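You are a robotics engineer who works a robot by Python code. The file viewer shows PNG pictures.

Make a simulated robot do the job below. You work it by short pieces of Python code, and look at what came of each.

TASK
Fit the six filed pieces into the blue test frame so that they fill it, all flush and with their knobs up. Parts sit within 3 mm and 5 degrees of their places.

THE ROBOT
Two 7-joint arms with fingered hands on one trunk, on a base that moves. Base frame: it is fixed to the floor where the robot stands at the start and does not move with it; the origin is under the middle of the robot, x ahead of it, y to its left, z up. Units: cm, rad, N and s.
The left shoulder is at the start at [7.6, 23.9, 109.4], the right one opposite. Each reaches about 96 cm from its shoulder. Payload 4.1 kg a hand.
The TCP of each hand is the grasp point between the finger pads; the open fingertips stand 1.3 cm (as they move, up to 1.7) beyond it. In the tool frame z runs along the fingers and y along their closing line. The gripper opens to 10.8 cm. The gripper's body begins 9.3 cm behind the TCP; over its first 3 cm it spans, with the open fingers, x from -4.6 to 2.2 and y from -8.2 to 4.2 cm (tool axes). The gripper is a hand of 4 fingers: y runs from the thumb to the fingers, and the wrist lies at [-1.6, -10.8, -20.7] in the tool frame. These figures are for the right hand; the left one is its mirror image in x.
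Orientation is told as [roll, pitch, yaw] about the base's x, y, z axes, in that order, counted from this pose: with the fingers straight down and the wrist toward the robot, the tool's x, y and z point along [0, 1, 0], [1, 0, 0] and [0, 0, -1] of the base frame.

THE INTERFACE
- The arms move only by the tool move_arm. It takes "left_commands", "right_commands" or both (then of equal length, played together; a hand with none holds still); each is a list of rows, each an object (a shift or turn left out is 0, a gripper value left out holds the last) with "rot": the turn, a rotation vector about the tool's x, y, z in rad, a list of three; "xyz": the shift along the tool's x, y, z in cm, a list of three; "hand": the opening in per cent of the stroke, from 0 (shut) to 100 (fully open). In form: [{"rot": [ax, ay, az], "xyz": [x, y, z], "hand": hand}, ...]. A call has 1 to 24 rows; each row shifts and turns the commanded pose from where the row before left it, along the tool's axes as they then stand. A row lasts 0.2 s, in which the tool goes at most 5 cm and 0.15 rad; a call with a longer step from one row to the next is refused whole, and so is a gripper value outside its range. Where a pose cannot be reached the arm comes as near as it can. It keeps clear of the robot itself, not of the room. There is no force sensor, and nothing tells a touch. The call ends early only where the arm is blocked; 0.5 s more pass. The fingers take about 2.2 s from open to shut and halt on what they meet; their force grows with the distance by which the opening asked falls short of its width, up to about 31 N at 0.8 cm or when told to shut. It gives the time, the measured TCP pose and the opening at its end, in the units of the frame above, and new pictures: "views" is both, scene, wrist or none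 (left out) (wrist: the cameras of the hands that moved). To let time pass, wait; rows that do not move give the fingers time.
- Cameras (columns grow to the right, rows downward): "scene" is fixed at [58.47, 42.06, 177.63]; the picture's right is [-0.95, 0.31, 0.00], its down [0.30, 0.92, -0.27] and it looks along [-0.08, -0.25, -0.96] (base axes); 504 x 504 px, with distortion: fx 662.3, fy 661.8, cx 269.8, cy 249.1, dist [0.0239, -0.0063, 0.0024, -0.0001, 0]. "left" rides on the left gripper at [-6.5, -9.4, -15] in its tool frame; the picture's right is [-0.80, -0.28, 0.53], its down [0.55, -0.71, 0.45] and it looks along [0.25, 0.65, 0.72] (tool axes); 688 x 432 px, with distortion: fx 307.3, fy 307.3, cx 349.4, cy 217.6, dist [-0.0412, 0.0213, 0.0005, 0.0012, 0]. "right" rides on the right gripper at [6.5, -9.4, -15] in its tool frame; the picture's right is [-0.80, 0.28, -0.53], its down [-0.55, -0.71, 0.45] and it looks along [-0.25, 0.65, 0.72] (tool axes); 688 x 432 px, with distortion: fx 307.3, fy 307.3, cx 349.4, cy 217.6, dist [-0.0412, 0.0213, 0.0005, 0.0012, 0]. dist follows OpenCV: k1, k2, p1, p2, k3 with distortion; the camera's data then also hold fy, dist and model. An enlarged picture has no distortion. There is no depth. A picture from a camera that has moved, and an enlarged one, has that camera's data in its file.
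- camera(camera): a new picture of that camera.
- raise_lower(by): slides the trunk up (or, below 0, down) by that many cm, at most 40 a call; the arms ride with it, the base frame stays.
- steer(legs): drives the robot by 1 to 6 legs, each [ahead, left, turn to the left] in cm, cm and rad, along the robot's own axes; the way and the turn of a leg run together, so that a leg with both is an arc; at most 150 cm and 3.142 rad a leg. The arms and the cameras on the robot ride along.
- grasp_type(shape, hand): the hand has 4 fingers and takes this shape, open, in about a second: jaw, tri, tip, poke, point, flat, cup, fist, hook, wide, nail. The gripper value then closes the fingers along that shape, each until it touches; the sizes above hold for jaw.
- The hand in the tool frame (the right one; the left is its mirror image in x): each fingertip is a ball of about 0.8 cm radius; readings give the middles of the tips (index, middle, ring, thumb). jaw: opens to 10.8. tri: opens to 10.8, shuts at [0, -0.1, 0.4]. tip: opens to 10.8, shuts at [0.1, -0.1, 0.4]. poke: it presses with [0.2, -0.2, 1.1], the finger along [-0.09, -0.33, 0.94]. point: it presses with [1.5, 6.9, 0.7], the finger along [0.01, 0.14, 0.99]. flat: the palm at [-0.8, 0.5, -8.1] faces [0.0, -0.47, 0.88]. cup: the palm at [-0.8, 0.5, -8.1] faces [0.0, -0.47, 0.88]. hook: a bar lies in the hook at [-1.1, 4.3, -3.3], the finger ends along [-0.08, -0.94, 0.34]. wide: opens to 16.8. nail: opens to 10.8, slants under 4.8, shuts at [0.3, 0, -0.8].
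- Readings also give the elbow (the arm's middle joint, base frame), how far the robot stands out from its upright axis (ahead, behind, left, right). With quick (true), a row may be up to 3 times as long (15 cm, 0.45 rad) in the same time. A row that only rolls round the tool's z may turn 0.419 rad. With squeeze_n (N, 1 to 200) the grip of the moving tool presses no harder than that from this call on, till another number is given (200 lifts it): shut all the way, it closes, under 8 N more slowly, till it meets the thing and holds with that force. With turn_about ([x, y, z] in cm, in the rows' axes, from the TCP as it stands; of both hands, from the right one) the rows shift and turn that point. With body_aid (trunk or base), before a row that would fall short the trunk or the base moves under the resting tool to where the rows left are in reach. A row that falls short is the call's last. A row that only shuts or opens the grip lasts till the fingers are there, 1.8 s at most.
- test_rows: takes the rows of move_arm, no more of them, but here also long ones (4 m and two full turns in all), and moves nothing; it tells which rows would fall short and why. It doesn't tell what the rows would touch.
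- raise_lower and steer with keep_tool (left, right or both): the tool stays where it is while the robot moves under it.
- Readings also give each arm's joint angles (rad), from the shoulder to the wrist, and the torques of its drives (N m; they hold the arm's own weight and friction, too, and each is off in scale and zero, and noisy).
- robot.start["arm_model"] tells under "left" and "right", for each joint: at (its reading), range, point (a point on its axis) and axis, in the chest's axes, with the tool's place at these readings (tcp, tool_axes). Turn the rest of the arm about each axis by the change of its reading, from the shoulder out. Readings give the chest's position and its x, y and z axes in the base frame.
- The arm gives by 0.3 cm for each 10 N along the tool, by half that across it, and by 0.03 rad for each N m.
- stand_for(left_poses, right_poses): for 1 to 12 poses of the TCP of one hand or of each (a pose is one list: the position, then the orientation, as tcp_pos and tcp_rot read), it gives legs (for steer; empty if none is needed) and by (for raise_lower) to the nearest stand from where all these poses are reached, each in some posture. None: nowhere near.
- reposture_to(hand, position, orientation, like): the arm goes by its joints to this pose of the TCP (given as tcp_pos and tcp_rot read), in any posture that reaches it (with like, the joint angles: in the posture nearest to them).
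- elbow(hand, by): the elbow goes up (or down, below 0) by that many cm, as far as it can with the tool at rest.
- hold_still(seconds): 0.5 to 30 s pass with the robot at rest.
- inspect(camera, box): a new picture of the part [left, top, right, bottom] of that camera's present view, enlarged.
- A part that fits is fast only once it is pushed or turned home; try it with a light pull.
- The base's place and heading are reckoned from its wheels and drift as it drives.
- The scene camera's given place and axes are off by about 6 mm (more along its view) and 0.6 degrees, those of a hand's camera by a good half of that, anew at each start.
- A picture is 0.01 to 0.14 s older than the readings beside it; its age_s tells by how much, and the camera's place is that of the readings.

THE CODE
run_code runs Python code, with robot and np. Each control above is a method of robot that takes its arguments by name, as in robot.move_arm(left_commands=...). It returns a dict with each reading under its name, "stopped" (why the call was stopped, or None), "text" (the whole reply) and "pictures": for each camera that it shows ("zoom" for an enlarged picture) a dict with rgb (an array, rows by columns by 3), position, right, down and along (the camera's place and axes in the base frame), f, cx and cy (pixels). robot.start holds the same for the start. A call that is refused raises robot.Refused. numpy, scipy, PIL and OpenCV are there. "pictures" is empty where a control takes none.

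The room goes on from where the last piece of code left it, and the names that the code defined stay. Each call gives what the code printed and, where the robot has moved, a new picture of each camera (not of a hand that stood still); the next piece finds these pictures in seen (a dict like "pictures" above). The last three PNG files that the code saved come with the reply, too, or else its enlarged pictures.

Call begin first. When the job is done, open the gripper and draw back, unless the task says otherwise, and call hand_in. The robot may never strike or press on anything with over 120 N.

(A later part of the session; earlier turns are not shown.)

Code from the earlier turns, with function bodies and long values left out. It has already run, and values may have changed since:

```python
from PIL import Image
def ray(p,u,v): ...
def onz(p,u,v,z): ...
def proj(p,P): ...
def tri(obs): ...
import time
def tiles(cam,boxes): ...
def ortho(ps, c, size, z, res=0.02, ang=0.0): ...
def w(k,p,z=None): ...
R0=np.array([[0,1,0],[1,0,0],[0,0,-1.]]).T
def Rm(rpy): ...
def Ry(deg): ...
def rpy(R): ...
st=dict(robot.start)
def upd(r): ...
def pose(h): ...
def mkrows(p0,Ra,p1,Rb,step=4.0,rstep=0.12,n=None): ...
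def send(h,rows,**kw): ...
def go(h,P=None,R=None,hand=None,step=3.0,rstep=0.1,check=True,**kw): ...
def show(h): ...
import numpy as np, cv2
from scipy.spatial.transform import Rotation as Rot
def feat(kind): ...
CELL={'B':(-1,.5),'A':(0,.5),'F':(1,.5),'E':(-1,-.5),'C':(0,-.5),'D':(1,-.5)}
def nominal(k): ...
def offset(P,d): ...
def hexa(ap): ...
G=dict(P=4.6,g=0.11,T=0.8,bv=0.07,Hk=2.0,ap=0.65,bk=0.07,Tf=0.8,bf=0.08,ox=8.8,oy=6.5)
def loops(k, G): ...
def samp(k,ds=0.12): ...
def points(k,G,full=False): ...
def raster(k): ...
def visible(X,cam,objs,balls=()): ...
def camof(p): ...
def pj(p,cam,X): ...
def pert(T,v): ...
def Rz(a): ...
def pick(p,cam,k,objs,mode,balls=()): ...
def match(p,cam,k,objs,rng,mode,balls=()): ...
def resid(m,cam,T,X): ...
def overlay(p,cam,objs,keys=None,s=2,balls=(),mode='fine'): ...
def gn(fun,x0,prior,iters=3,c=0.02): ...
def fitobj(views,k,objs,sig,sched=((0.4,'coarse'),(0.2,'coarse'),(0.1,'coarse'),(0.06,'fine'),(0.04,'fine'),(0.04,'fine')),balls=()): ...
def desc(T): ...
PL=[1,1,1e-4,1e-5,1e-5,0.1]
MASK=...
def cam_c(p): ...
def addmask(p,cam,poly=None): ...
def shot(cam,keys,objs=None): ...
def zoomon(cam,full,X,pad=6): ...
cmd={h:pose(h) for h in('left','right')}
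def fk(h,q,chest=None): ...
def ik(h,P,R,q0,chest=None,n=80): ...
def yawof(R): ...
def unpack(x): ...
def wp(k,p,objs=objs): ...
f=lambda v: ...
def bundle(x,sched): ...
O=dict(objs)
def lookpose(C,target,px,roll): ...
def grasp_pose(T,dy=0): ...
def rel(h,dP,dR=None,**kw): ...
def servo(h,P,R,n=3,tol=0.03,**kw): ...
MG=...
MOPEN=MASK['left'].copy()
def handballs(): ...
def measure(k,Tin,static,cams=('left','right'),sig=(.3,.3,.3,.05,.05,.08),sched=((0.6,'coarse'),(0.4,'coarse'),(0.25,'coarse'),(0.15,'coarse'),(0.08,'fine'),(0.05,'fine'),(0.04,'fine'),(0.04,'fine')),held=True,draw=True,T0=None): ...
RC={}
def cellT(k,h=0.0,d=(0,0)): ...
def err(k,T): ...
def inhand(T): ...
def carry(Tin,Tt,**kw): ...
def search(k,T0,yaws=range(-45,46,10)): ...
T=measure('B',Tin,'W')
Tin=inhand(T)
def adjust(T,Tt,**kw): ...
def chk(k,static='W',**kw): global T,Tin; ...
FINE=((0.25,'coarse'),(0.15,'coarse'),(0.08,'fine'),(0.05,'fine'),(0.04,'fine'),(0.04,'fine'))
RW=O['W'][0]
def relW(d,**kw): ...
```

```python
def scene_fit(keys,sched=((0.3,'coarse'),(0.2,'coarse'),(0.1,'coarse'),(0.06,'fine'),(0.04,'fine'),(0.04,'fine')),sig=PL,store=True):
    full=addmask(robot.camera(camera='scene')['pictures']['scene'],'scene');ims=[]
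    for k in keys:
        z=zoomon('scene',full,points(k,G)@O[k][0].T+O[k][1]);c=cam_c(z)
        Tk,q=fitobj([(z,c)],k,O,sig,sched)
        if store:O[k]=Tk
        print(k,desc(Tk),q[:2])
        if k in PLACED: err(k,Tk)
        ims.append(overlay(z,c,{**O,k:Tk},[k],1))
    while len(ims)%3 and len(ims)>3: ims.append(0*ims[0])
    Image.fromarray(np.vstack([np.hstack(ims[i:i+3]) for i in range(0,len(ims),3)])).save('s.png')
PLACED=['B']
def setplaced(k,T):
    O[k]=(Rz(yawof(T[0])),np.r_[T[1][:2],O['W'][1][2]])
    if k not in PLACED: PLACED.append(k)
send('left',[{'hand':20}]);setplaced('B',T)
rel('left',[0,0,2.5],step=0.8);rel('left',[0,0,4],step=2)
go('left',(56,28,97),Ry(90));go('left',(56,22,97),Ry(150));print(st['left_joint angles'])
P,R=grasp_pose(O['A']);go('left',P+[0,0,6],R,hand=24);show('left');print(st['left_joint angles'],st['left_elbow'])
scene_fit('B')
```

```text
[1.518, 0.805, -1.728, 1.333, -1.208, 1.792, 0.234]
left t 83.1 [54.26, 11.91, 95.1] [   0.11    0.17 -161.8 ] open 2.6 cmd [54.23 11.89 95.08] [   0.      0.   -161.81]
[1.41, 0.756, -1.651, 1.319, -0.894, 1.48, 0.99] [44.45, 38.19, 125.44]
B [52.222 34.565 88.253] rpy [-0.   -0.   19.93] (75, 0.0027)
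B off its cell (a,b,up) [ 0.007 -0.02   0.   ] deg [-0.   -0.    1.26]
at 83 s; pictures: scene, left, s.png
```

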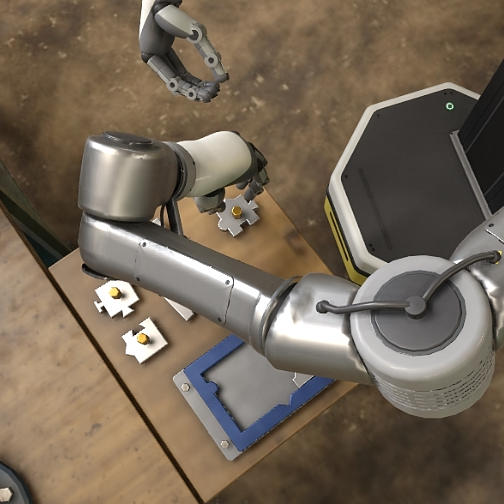

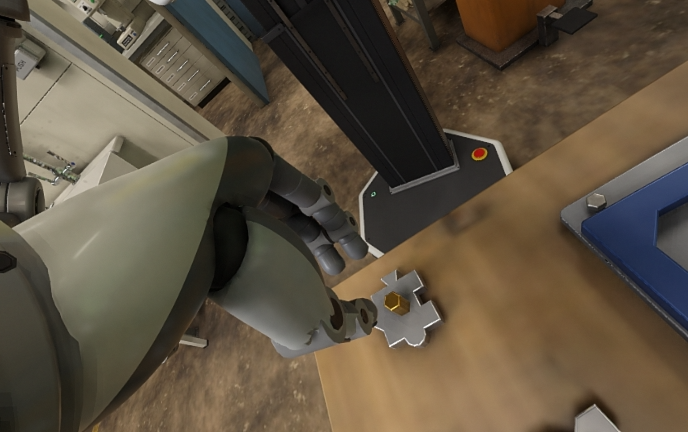

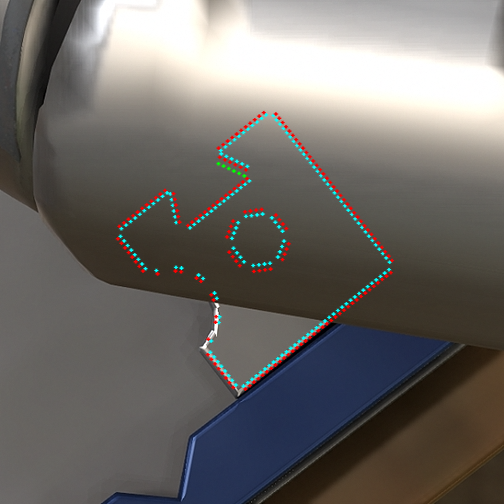

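```python
GR=np.array([0.04,0.25,1.6])
def locate(k):
    MASK['left']=MOPEN;s=shot('left',k);z=s['zs'][0][1]
    Tk,q=fitobj([(z,cam_c(z))],k,O,[.3,.3,.05,1e-4,1e-4,.03],sched=((0.3,'coarse'),(0.2,'coarse'),(0.1,'coarse'),(0.06,'fine'),(0.04,'fine')))
    print('located',desc(Tk),'shift',(Tk[1]-O[k][1]).round(2),q[:2]);return Tk
def grip(k,dy=0,F=7):
    global Tin,T
    Tk=locate(k);P,R=grasp_pose(Tk,dy)
    go('left',P+[0,0,1.5],R,step=1.5);p,_=pose('left')
    rel('left',np.r_[0.6*(P-p)[:2],P[2]-p[2]],step=0.6);print('tcp err',(pose('left')[0]-P).round(2))
    send('left',[{'hand':15}]);send('left',[{'hand':0}],squeeze_n=F);r=upd(robot.hold_still(seconds=1.0));print(r['left_fingertips'],r['left_opening'])
    Tin=inhand(Tk)
    T=measure(k,Tin,'W',cams=('left',),sig=(.3,.3,.05,.01,.01,.1));Tin=inhand(T);print(desc(T),Tin[1].round(2))
grip('A')
Image.open('m.png').save('a.png')
rel('left',[0,0,0.8],step=0.4);r=upd(robot.hold_still(seconds=1.0));print(r['left_fingertips'],r['left_opening'])
T=measure('A',Tin,'W');Tin=inhand(T);print(desc(T),Tin[1].round(2))
```

```text
located [54.202 11.79  87.508] rpy [  -0.     -0.   -161.65] shift [ 0.08 -0.02  0.03] (328, 0.0153)
tcp err [0.06 0.14 0.  ]
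[[-0.86, 1.13, 0.37], [0.86, 1.09, 0.42], [2.68, -0.45, -7.14], [0.06, -1.15, 0.41]] 0.82
fit 281 0.0092 sd [0.058 0.04  0.045 0.008 0.008 0.007] cam corr [ 0.034 -0.    -0.01   0.     0.002 -0.001]
[54.354 11.905 87.51 ] rpy [   0.1     0.07 -162.17] [0.08 0.15 1.57]
[[-0.86, 1.13, 0.37], [0.95, 1.1, 0.36], [2.68, -0.45, -7.14], [-0.05, -1.1, 0.36]] 0.81
fit 573 0.0122 sd [0.04  0.037 0.054 0.008 0.006 0.005] cam corr [ 0.126 -0.031  0.086 -0.001  0.002 -0.002 -0.019  0.008 -0.042 -0.     0.     0.001]
[54.362 12.071 88.144] rpy [  -1.9     2.75 -159.62] [-0.14  0.06  1.61]
at 91 s; pictures: scene, left, a.png, m.png
```

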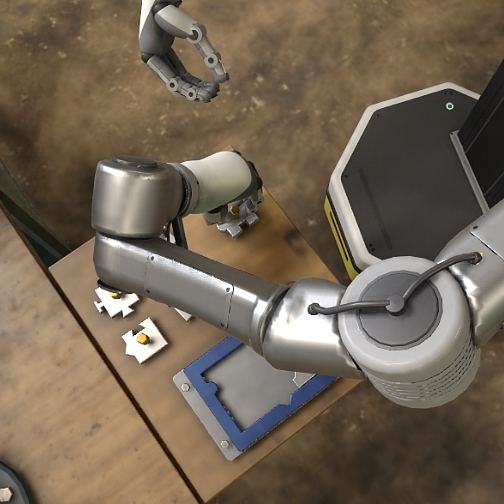

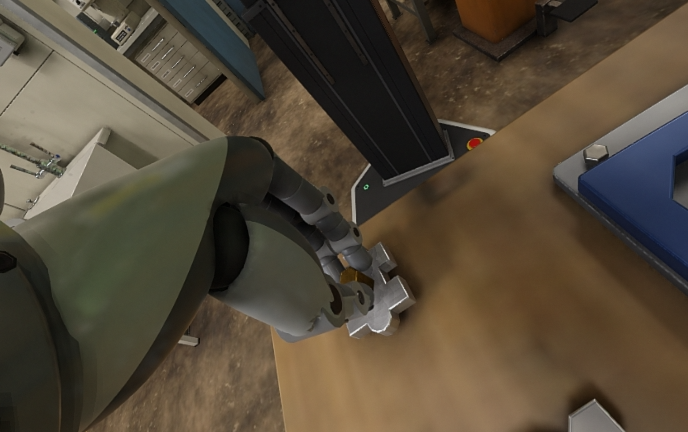

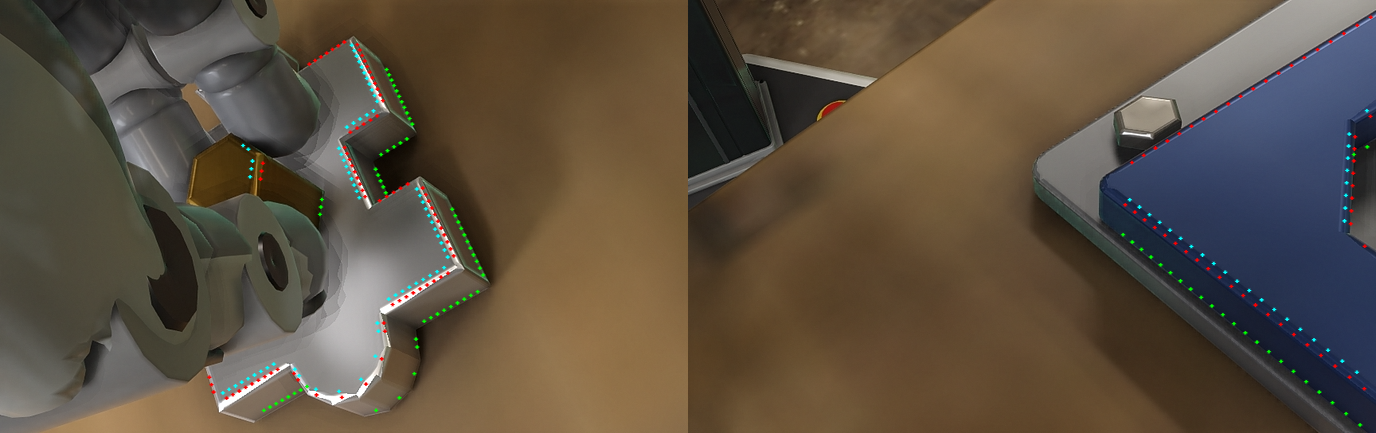

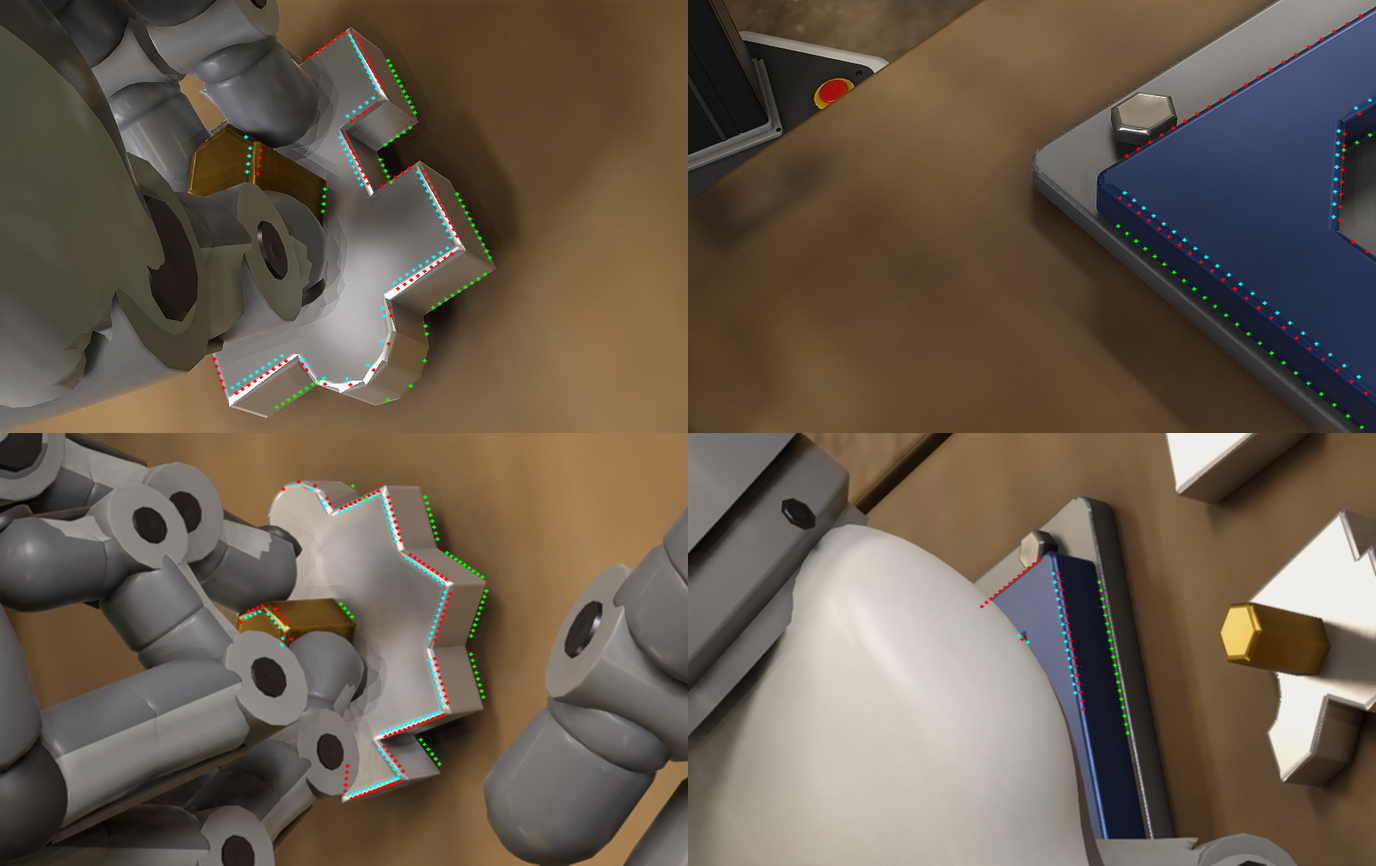

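```python
rel('left',[0,0,4],step=1);print(st['left_fingertips'],st['left_opening'])
go('left',(55,21,94.5),Ry(150),step=1.5,rstep=0.08);go('left',(55,22,94.5),Ry(80),rstep=0.08);go('left',(55,21,94.5),Ry(17),rstep=0.08)
upd(robot.hold_still(seconds=0.5));print(st['left_fingertips'],st['left_opening'],st['left_joint angles'])
T=measure('A',Tin,'WD');Tin=inhand(T);print(desc(T),Tin[1].round(2))
scene_fit('BW',store=False)
```

```text
[[-0.86, 1.13, 0.37], [0.95, 1.1, 0.36], [2.68, -0.45, -7.14], [-0.05, -1.1, 0.36]] 0.82
[[-1.04, 1.09, 0.37], [0.98, 1.12, 0.42], [2.68, -0.45, -7.14], [-0.13, -1.2, 0.38]] 0.7 [1.724, 1.009, -1.965, 2.103, -2.274, 1.141, -1.124]
fit 1811 0.0143 sd [0.019 0.022 0.033 0.007 0.005 0.005] cam corr [ 0.032 -0.031  0.021 -0.     0.001 -0.    -0.049  0.005  0.019  0.002  0.001 -0.004]
[55.284 21.154 92.866] rpy [-1.44  2.63 21.48] [0.18 0.33 1.69]
B [52.226 34.561 88.253] rpy [-0.   -0.   20.11] (344, 0.0097)
B off its cell (a,b,up) [ 0.009 -0.025  0.   ] deg [-0.   -0.    1.44]
W [57.294 33.878 88.253] rpy [ 0.   -0.   18.63] (911, 0.0214)
at 102 s; pictures: scene, left, m.png, s.png
```

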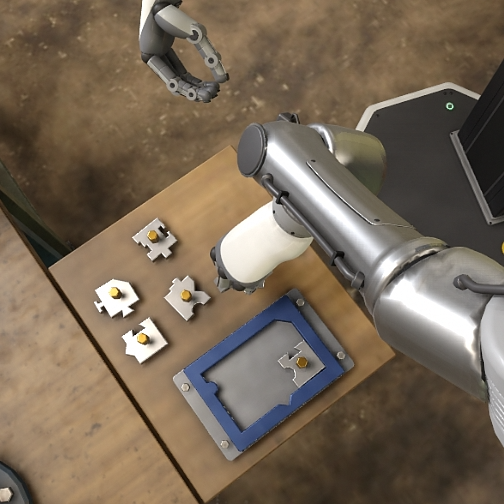

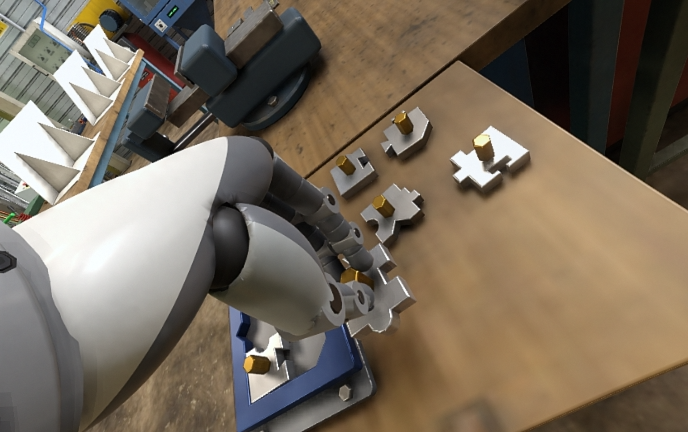

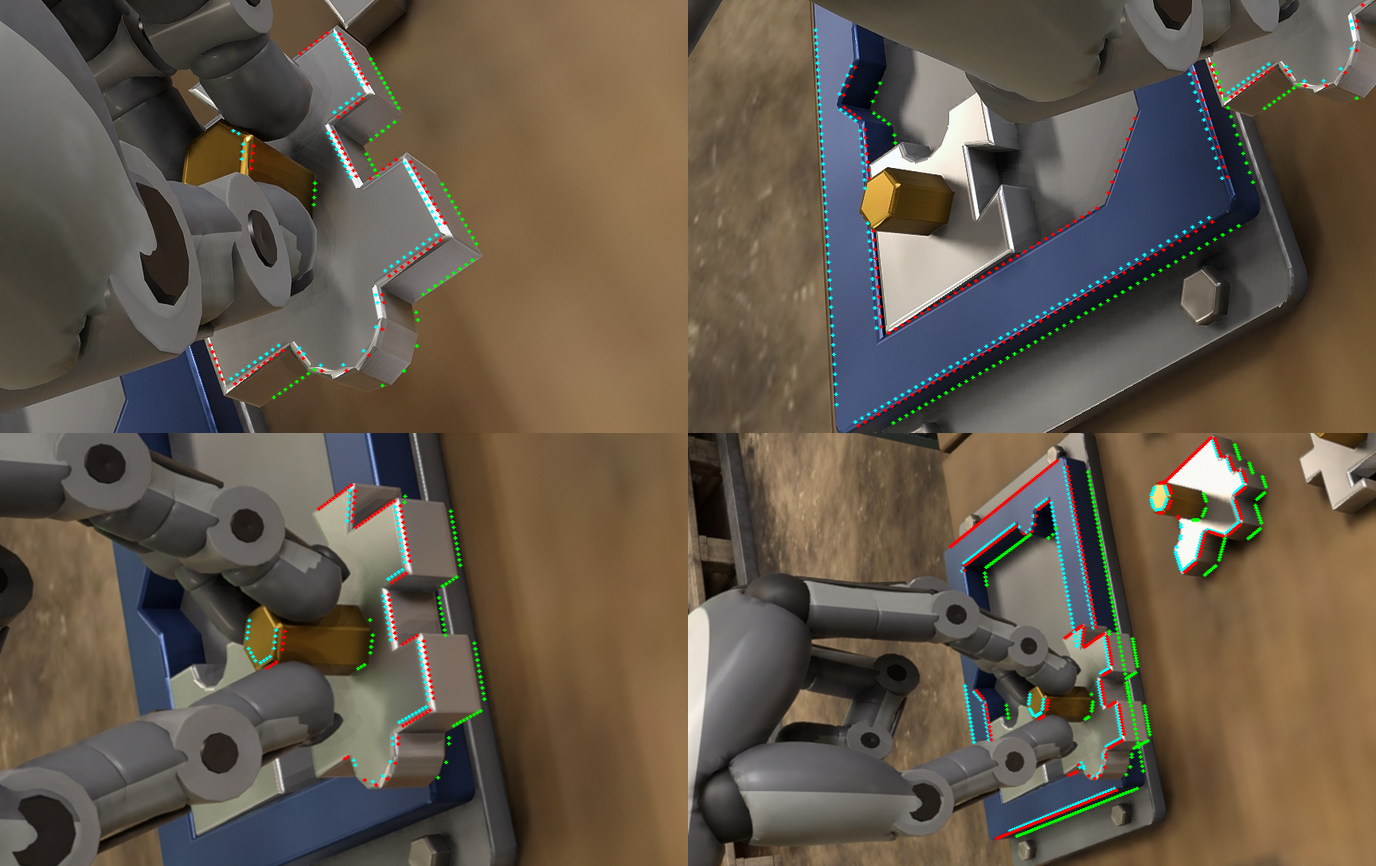

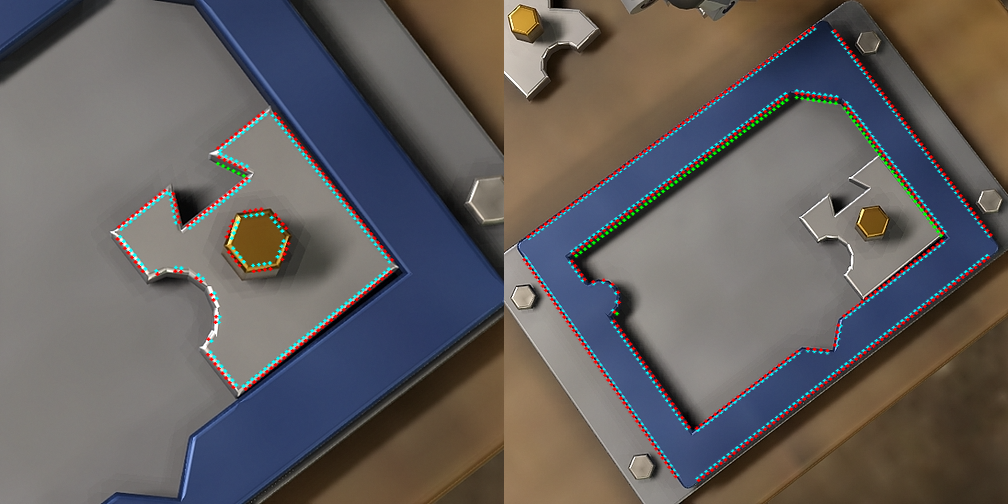

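```python
O['B']=(Rz(20.11),np.array([52.226,34.561,88.253]))
def dense(o,ds=0.05):
    return np.vstack([a+(b-a)*np.linspace(0,1,max(2,int(np.linalg.norm(b-a)/ds)),endpoint=False)[:,None] for a,b in zip(o,np.roll(o,-1,0))])
def sdist(Q,o):
    a=o[None];e=(np.roll(o,-1,0)-o)[None];v=Q[:,None]-a
    t=np.clip((v*e).sum(2)/(e*e).sum(2),0,1);d=np.linalg.norm(v-t[...,None]*e,axis=2).min(1)
    y0=a[...,1];y1=y0+e[...,1];cr=((y0>Q[:,1:2])!=(y1>Q[:,1:2]))&(Q[:,0:1]<a[...,0]+(Q[:,1:2]-y0)*e[...,0]/np.where(e[...,1]==0,1e-12,e[...,1]))
    return np.where(cr.sum(1)%2==1,-d,d)
def poly(k,T,z=0.):
    o=loops(k,G)[0][0];return (np.c_[o,np.full(len(o),z)]@T[0].T+T[1])[:,:2]
def clear(k,T,z=None,others=None):
    Q=dense(poly(k,T,-G['T'] if z is None else z));out={'W':float((-sdist(Q,poly('W',O['W']))).min())}
    for j in (PLACED if others is None else others):
        if j!=k and np.linalg.norm(np.subtract(CELL[j],CELL[k]))<1.2: out[j]=float(sdist(Q,poly(j,O[j])).min())
    return out
def cellT(k,h=0.0,d=(0,0,0)):
    Rw,tw=O['W'];d=list(d)+[0];return Rw@Rz(d[2]),tw+Rw@np.array([CELL[k][0]*G['P']+d[0],CELL[k][1]*G['P']+d[1],h])
from scipy.optimize import minimize
def bestoff(k,pen=0.35):
    f=lambda v:-min(clear(k,cellT(k,0,(v[0],v[1],v[2]*20))).values())+pen*np.linalg.norm(v)
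    s=minimize(f,np.zeros(3),method='Nelder-Mead',options=dict(initial_simplex=np.vstack([np.zeros(3),0.03*np.eye(3)]),xatol=2e-3,fatol=1e-3))
    d=(s.x[0],s.x[1],s.x[2]*20);print('best',np.round(d,3),clear(k,cellT(k,0,d)));return d
def chk(k,static=None,**kw):
    global T,Tin
    upd(robot.hold_still(seconds=0.5));kw.setdefault('sched',FINE)
    T=measure(k,Tin,static or 'W',**kw);Tin=inhand(T);e,a=err(k,T)
    print('   clear',{j:round(v,3) for j,v in clear(k,T).items()},'in hand',Tin[1].round(2),np.degrees(Rot.from_matrix(R0@Tin[0]).as_rotvec()).round(1),'tcp',st['left_tcp_pos'],'cmd',cmd['left'][0].round(2),'open',st['left_opening']);return e,a
print(clear('A',cellT('A')));dA=bestoff('A')
carry(Tin,cellT('A',4.5,dA),step=2,rstep=0.06);carry(Tin,cellT('A',2.0,dA),step=1)
chk('A','WB',sched=((0.4,'coarse'),)+FINE)
```

```text
{'W': 0.10718188524157495, 'B': 0.0429144190271109}
best [0.031 0.011 0.167] {'W': 0.08090805315797506, 'B': 0.08042338661578168}
fit 2262 0.0203 sd [0.012 0.017 0.015 0.005 0.004 0.005] cam corr [-0.014  0.008 -0.006  0.003  0.002  0.002  0.035 -0.005  0.058 -0.001 -0.001  0.004]
A off its cell (a,b,up) [ 0.092 -0.177  1.974] deg [-0.97  0.07 -0.34]
   clear {'W': 0.181, 'B': -0.083} in hand [0.09 0.4  1.77] [-2.4  2.7  4. ] tcp [56.27, 35.66, 91.97] cmd [56.25 35.74 91.92] open 0.7
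at 106 s; pictures: scene, left, m.png
```

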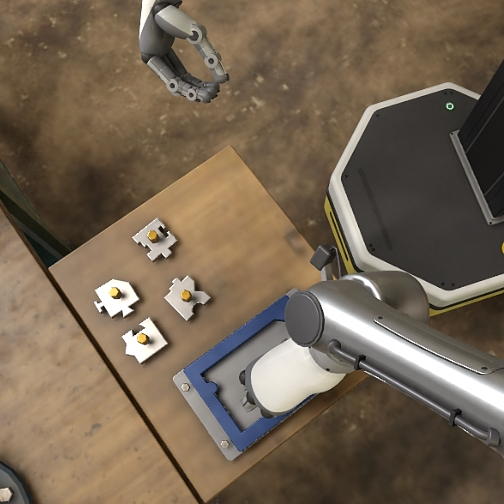

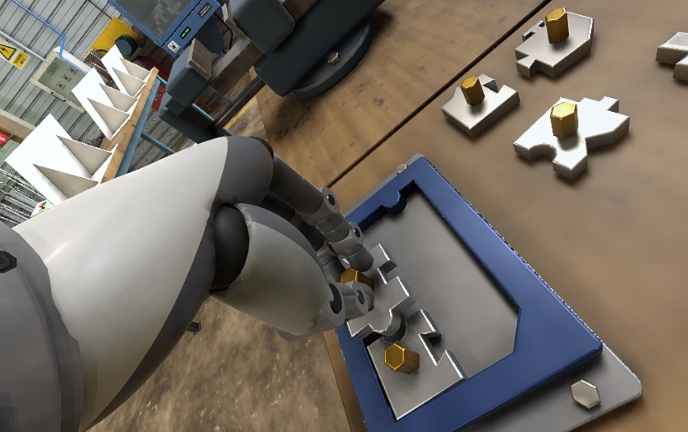

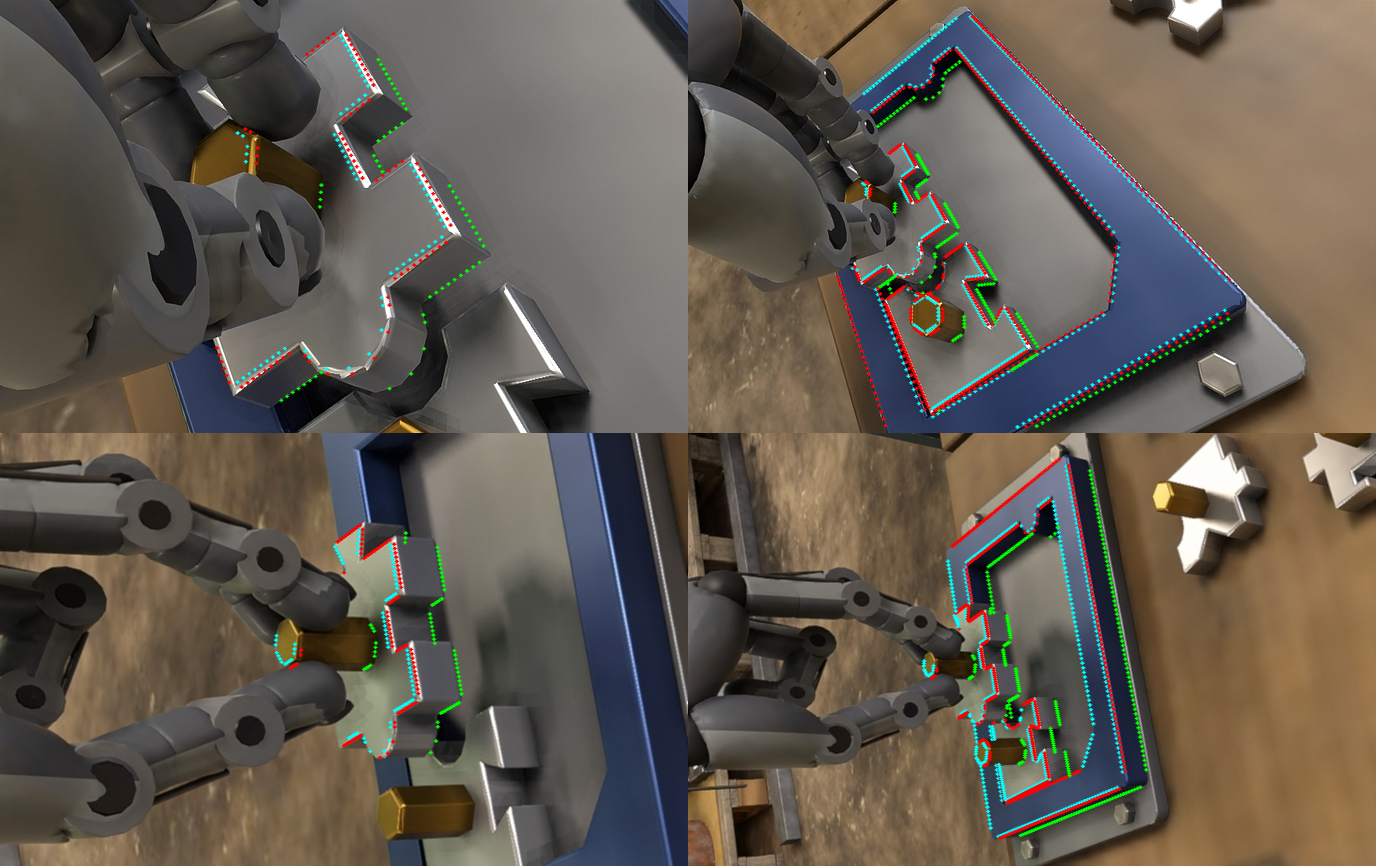

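```python
def step(k,d,h,gain=0.6,static=None,rg=0.6):
    Tt=cellT(k,h,d);dp=Tt[1]-T[1];dp[:2]*=gain
    rv=Rot.from_matrix(Tt[0]@T[0].T).as_rotvec()*rg
    adjust(T,(Rot.from_rotvec(rv).as_matrix()@T[0],T[1]+dp),step=0.25)
    return chk(k,static)
dE=(0.09,-0.04,0.2);print(clear('A',cellT('A',0,dE)))
for h in (1.8,1.6,1.42): step('A',dE,h,static='WB')
```

```text
{'W': 0.0794976590412244, 'B': 0.046582601011870416}
fit 2272 0.0191 sd [0.012 0.014 0.014 0.005 0.004 0.004] cam corr [ 0.044  0.007 -0.     0.003  0.003  0.005  0.028  0.008  0.009 -0.    -0.001  0.001]
A off its cell (a,b,up) [ 0.09  -0.162  1.816] deg [-0.66 -0.12 -0.34]
   clear {'W': 0.163, 'B': -0.063} in hand [0.09 0.41 1.8 ] [-2.6  2.7  4. ] tcp [56.25, 35.65, 91.84] cmd [56.22 35.8  91.74] open 0.7
fit 2278 0.0201 sd [0.013 0.014 0.016 0.006 0.004 0.005] cam corr [-0.01  -0.043  0.031  0.001  0.003  0.001  0.005  0.007  0.03   0.    -0.    -0.   ]
A off its cell (a,b,up) [ 0.013 -0.071  1.666] deg [1.15 0.07 1.06]
   clear {'W': 0.111, 'B': -0.01} in hand [0.09 0.16 1.78] [-1.4  2.8  4.8] tcp [56.4, 35.76, 91.68] cmd [56.21 35.86 91.53] open 0.7
fit 2246 0.0198 sd [0.012 0.015 0.015 0.007 0.004 0.005] cam corr [-0.057  0.048  0.066  0.     0.002  0.001  0.009 -0.003 -0.001 -0.    -0.     0.   ]
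A off its cell (a,b,up) [0.029 0.022 1.409] deg [ 1.24 -0.2   1.23]
   clear {'W': 0.012, 'B': 0.081} in hand [0.14 0.2  1.78] [-0.5  2.5  5.5] tcp [56.35, 35.82, 91.43] cmd [56.24 35.91 91.28] open 0.7
at 111 s; pictures: scene, left, m.png
```

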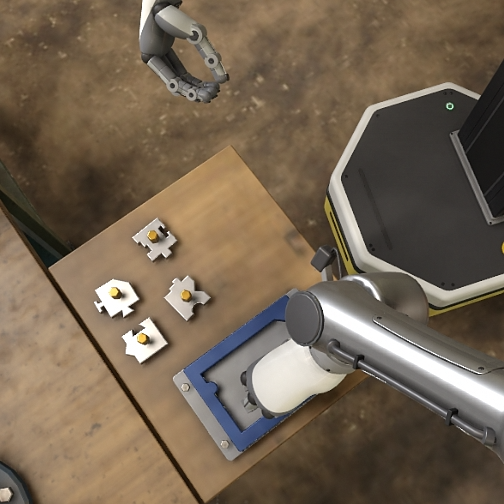

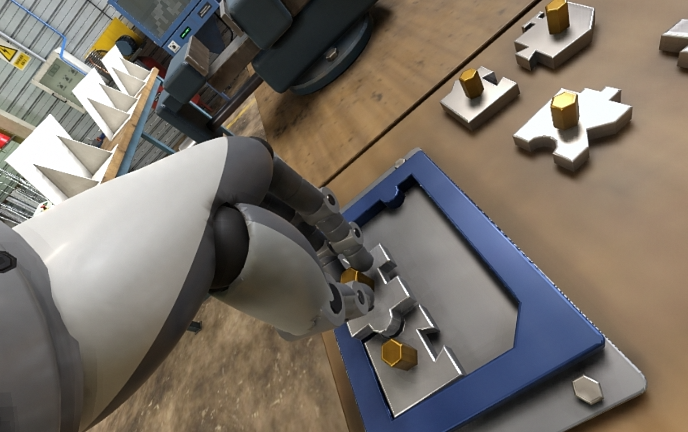

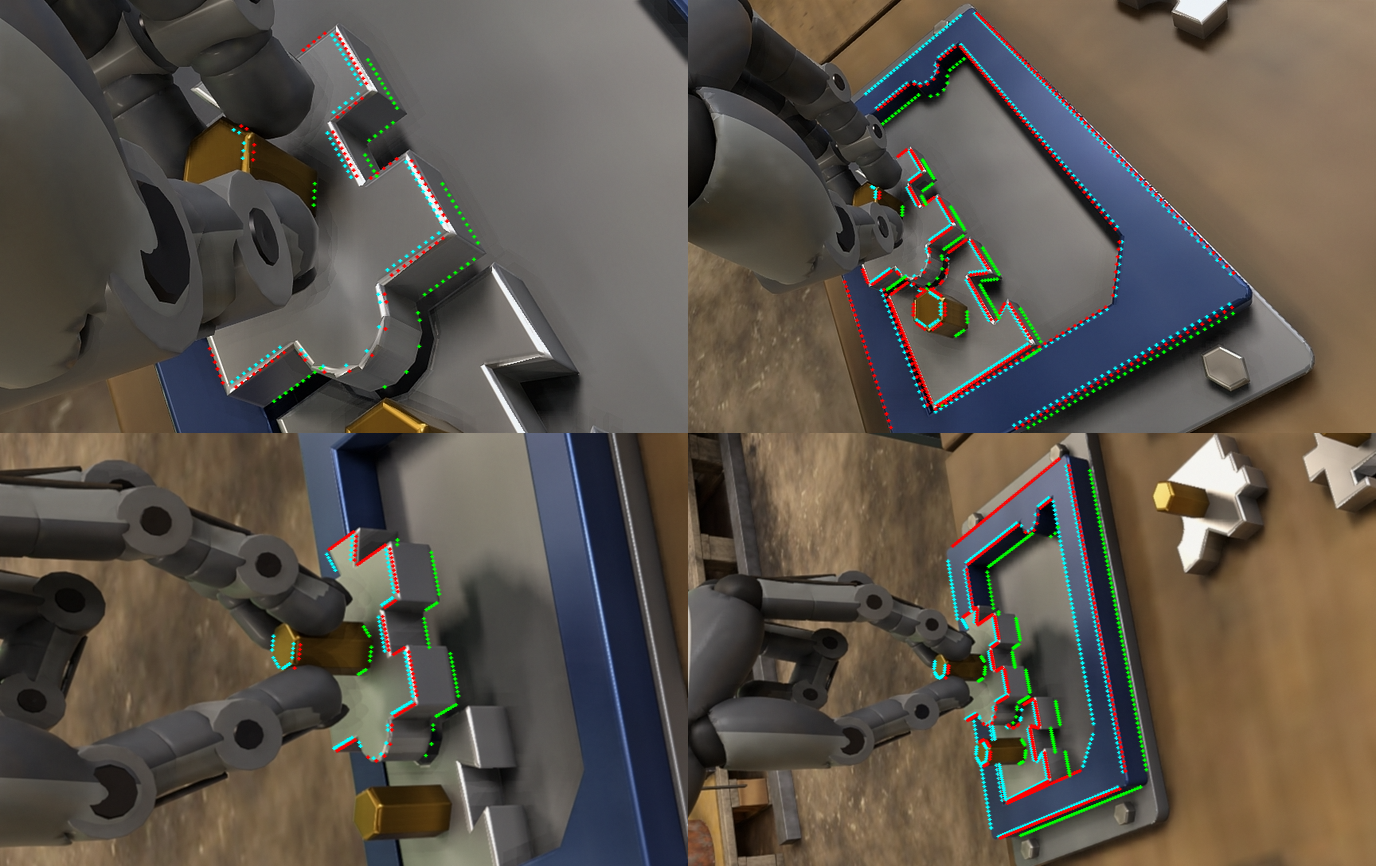

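```python
def mul(A,B): return A[0]@B[0],A[1]+A[0]@B[1]
def inv(A): return A[0].T,-A[0].T@A[1]
rng_=np.random.default_rng(0)
def measure2(k,static,sched=FINE,nst=6,held=True):
    MASK['left']=MG if held else MOPEN
    objs={j:O[j] for j in O};V=[];hb=handballs()
    for c in ('left','right'):
        full=addmask(robot.camera(camera=c)['pictures'][c],c);c0=cam_c(full);zs=[];b=hb if c!='left' else ()
        if c=='left': T0=mul(c0,RC['Tc']);objs[k]=T0
        if c=='right' and RC.get('pos') is not None and np.linalg.norm(RC['pos']-full['position'])<0.3: c0=RC['cam']
        for j in [k]+list(static):
            idx=pick(full,c0,j,objs,'fine',b)[0]
            if len(idx)<20: continue
            z=zoomon(c,full,(points(j,G)@objs[j][0].T+objs[j][1])[idx],pad=8)
            if z: zs.append((j,z))
        V.append((c,c0,zs,b,full))
    XS={j:points(j,G) for j in objs}
    ps=np.r_[.15,.15,.15,.03,.03,.05,.12,.12,.12,.005,.005,.005,.1,.1,.1,.004,.004,.004]
    def st_(y):
        cs=[pert(v[1],y[6+6*i:12+6*i]) for i,v in enumerate(V)];return cs,pert(mul(cs[0],RC['Tc']),y[:6])
    def run(x,sched,stat=None):
        for rng,mode in sched:
            cs,objs[k]=st_(x);ms=[]
            for i,(c,c0,zs,b,_) in enumerate(V):
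                ms+=[(m,i) for m in [match(z,cs[i],j,objs,rng,mode,b) for j,z in zs if stat is None or j==k] if m]
            if stat: ms+=stat
            w=np.concatenate([m['w']*np.minimum(1,m['sc']/30) for m,_ in ms]);isk=np.concatenate([np.full(len(m['w']),m['k']==k) for m,_ in ms])
            def fun(y):
                cs,T=st_(y);return np.concatenate([resid(m,cs[i],T if m['k']==k else objs[m['k']],XS[m['k']]) for m,i in ms]),w
            x,r,H=gn(fun,x,(np.zeros(18),ps),2,max(0.015,rng/4))
        return x,float((w*w*np.exp(-0.5*(r/0.02)**2))[isk].sum()),[(m,i) for m,i in ms if m['k']!=k],r
    x,sc,stat,r=run(np.zeros(18),sched);res=[(sc,x)];F2=((0.1,'fine'),(0.07,'fine'),(0.05,'fine'),(0.04,'fine'),(0.04,'fine'))
    for n in range(nst):
        y=x.copy();y[:6]=0 if n==0 else max(res,key=lambda z:z[0])[1][:6]+rng_.normal(size=6)*[.03,.03,.04,.02,.02,.015]
        y,s,_,_=run(y,F2,stat);res.append((s,y))
    res.sort(key=lambda z:-z[0]);x=res[0][1];cs,T=st_(x);objs[k]=T
    Ts=[st_(y)[1] for s,y in res if s>0.96*res[0][0]]
    print('scores',[round(s) for s,_ in res],'spread',np.std([t[1] for t in Ts],0).round(3),'moved in hand',x[:3].round(2),np.degrees(x[3:6]).round(1))
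    RC.update(pos=V[1][4]['position'],cam=cs[1],left=cs[0],Tc=mul(inv(cs[0]),T),V=V);ims=[]
    for i,(c,c0,zs,b,full) in enumerate(V):
        if zs: ims.append(np.hstack(([overlay(z,cs[i],objs,[j] if n==0 else [k]+list(static),1,b) for n,(j,z) in enumerate(zs[:2])]*2)[:2]))
    Image.fromarray(np.vstack(ims)).save('m.png');return T
def chk(k,static=None,**kw):
    global T,Tin
    upd(robot.hold_still(seconds=0.5))
    T=measure2(k,static or 'W',**kw);Tin=inhand(T);e,a=err(k,T)
    print('   clear',{j:round(v,3) for j,v in clear(k,T).items()},'tcp',st['left_tcp_pos'],'cmd',cmd['left'][0].round(2),'open',st['left_opening']);return e,a
RC['Tc']=mul(inv(RC['left']),T)
t0=time.time();chk('A','WB',nst=10);chk('A','WB');print(time.time()-t0)
```

```text
scores [135, 135, 135, 135, 135, 134, 133, 133, 128, 126, 114] spread [0.004 0.001 0.002] moved in hand [-0.  0. -0.] [-0.  -0.1  0.1]
A off its cell (a,b,up) [0.024 0.024 1.412] deg [ 1.2  -0.29  1.33]
   clear {'W': 0.007, 'B': 0.077} tcp [56.36, 35.82, 91.43] cmd [56.24 35.91 91.28] open 0.7
scores [150, 146, 140, 136, 135, 134, 128] spread [0.001 0.005 0.001] moved in hand [-0.   -0.06  0.02] [-1.7  0.3 -1.5]
A off its cell (a,b,up) [ 0.023 -0.039  1.427] deg [-0.54  0.05 -0.12]
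   clear {'W': 0.126, 'B': 0.03} tcp [56.36, 35.82, 91.43] cmd [56.24 35.91 91.28] open 0.7
16.953007698059082
at 112 s; pictures: scene, m.png
```

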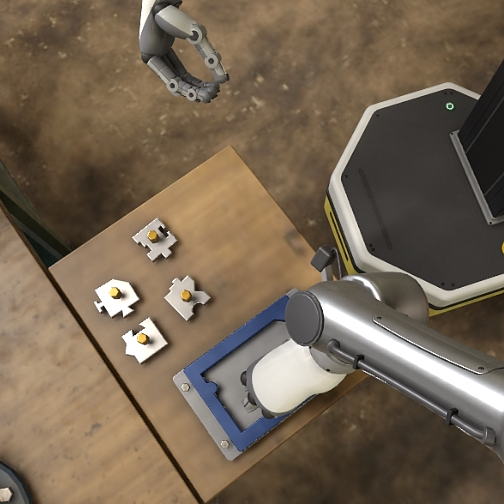

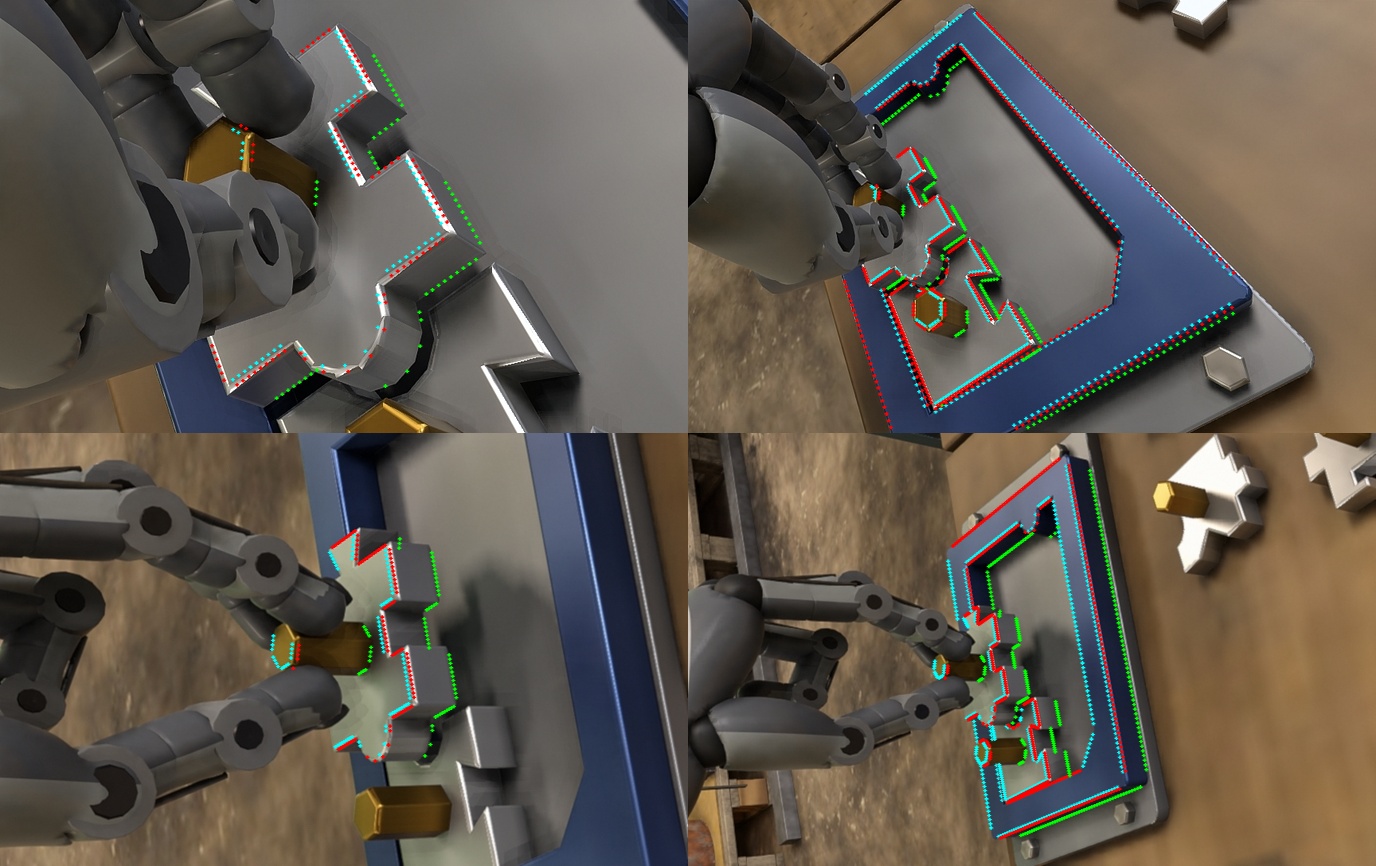

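```python
relW([0.015,0.01,-0.4],step=0.15);e,a=chk('A','WB',nst=10)
```

```text
scores [148, 148, 148, 147, 147, 145, 144, 143, 140, 137, 131] spread [0.002 0.005 0.001] moved in hand [ 0.04  0.02 -0.08] [-0.1 -0.2  0. ]
A off its cell (a,b,up) [0.067 0.043 0.991] deg [-0.61  0.09 -0.12]
   clear {'W': 0.037, 'B': 0.103} tcp [56.21, 35.89, 91.01] cmd [56.25 35.93 90.88] open 0.7
at 113 s; pictures: scene, left, m.png
```

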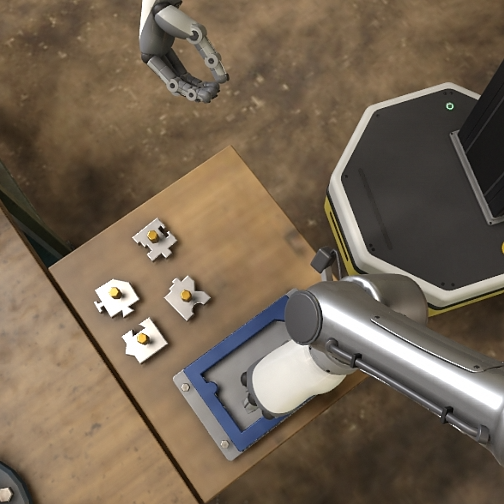

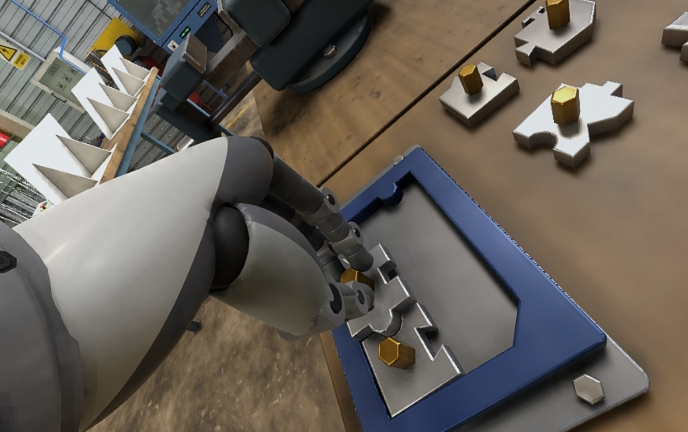

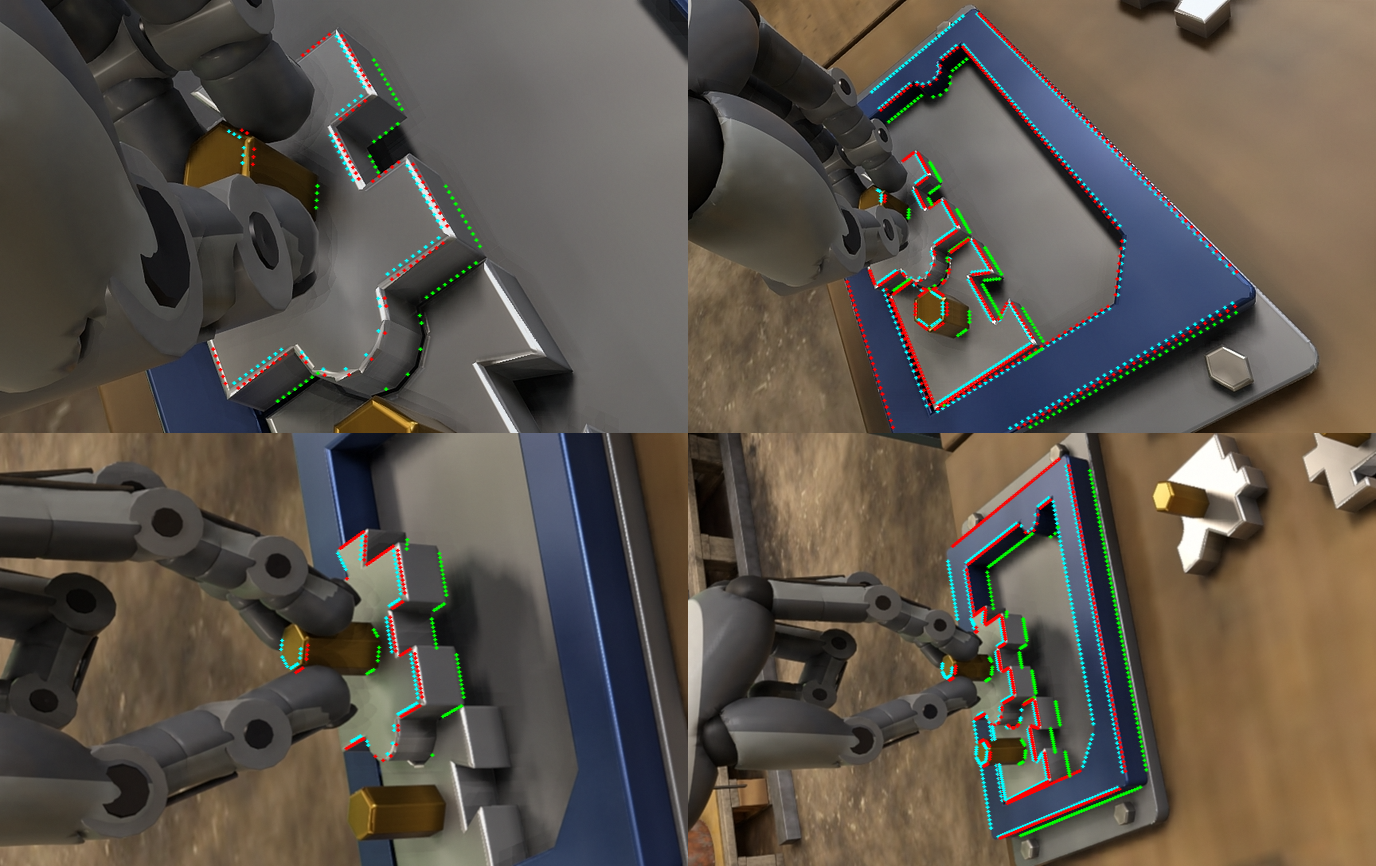

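```python
relW([-0.02,-0.01,-0.65],step=0.2);e,a=chk('A','WB')
if abs(a).max()<2.5 and e[2]<0.5:
    relW([-0.5*e[0],-0.5*e[1],-e[2]-0.05],step=0.15);e,a=chk('A','WB')
```

```text
scores [146, 146, 146, 146, 145, 145, 129] spread [0.009 0.004 0.002] moved in hand [-0.06 -0.01  0.02] [-0.2 -0.2 -0.2]
A off its cell (a,b,up) [0.024 0.02  0.368] deg [-0.66 -0.29 -0.64]
   clear {'W': 0.059, 'B': 0.048} tcp [56.31, 35.99, 90.42] cmd [56.23 35.91 90.23] open 0.7
scores [144, 143, 142, 137, 133, 133, 124] spread [0.004 0.012 0.006] moved in hand [-0.03 -0.04  0.13] [0.4 0.6 0.9]
A off its cell (a,b,up) [ 0.073 -0.087  0.024] deg [-0.38  0.06  0.35]
   clear {'W': 0.135, 'B': -0.017} tcp [56.37, 35.9, 89.95] cmd [56.22 35.9  89.81] open 0.7
at 117 s; pictures: scene, left, m.png
```

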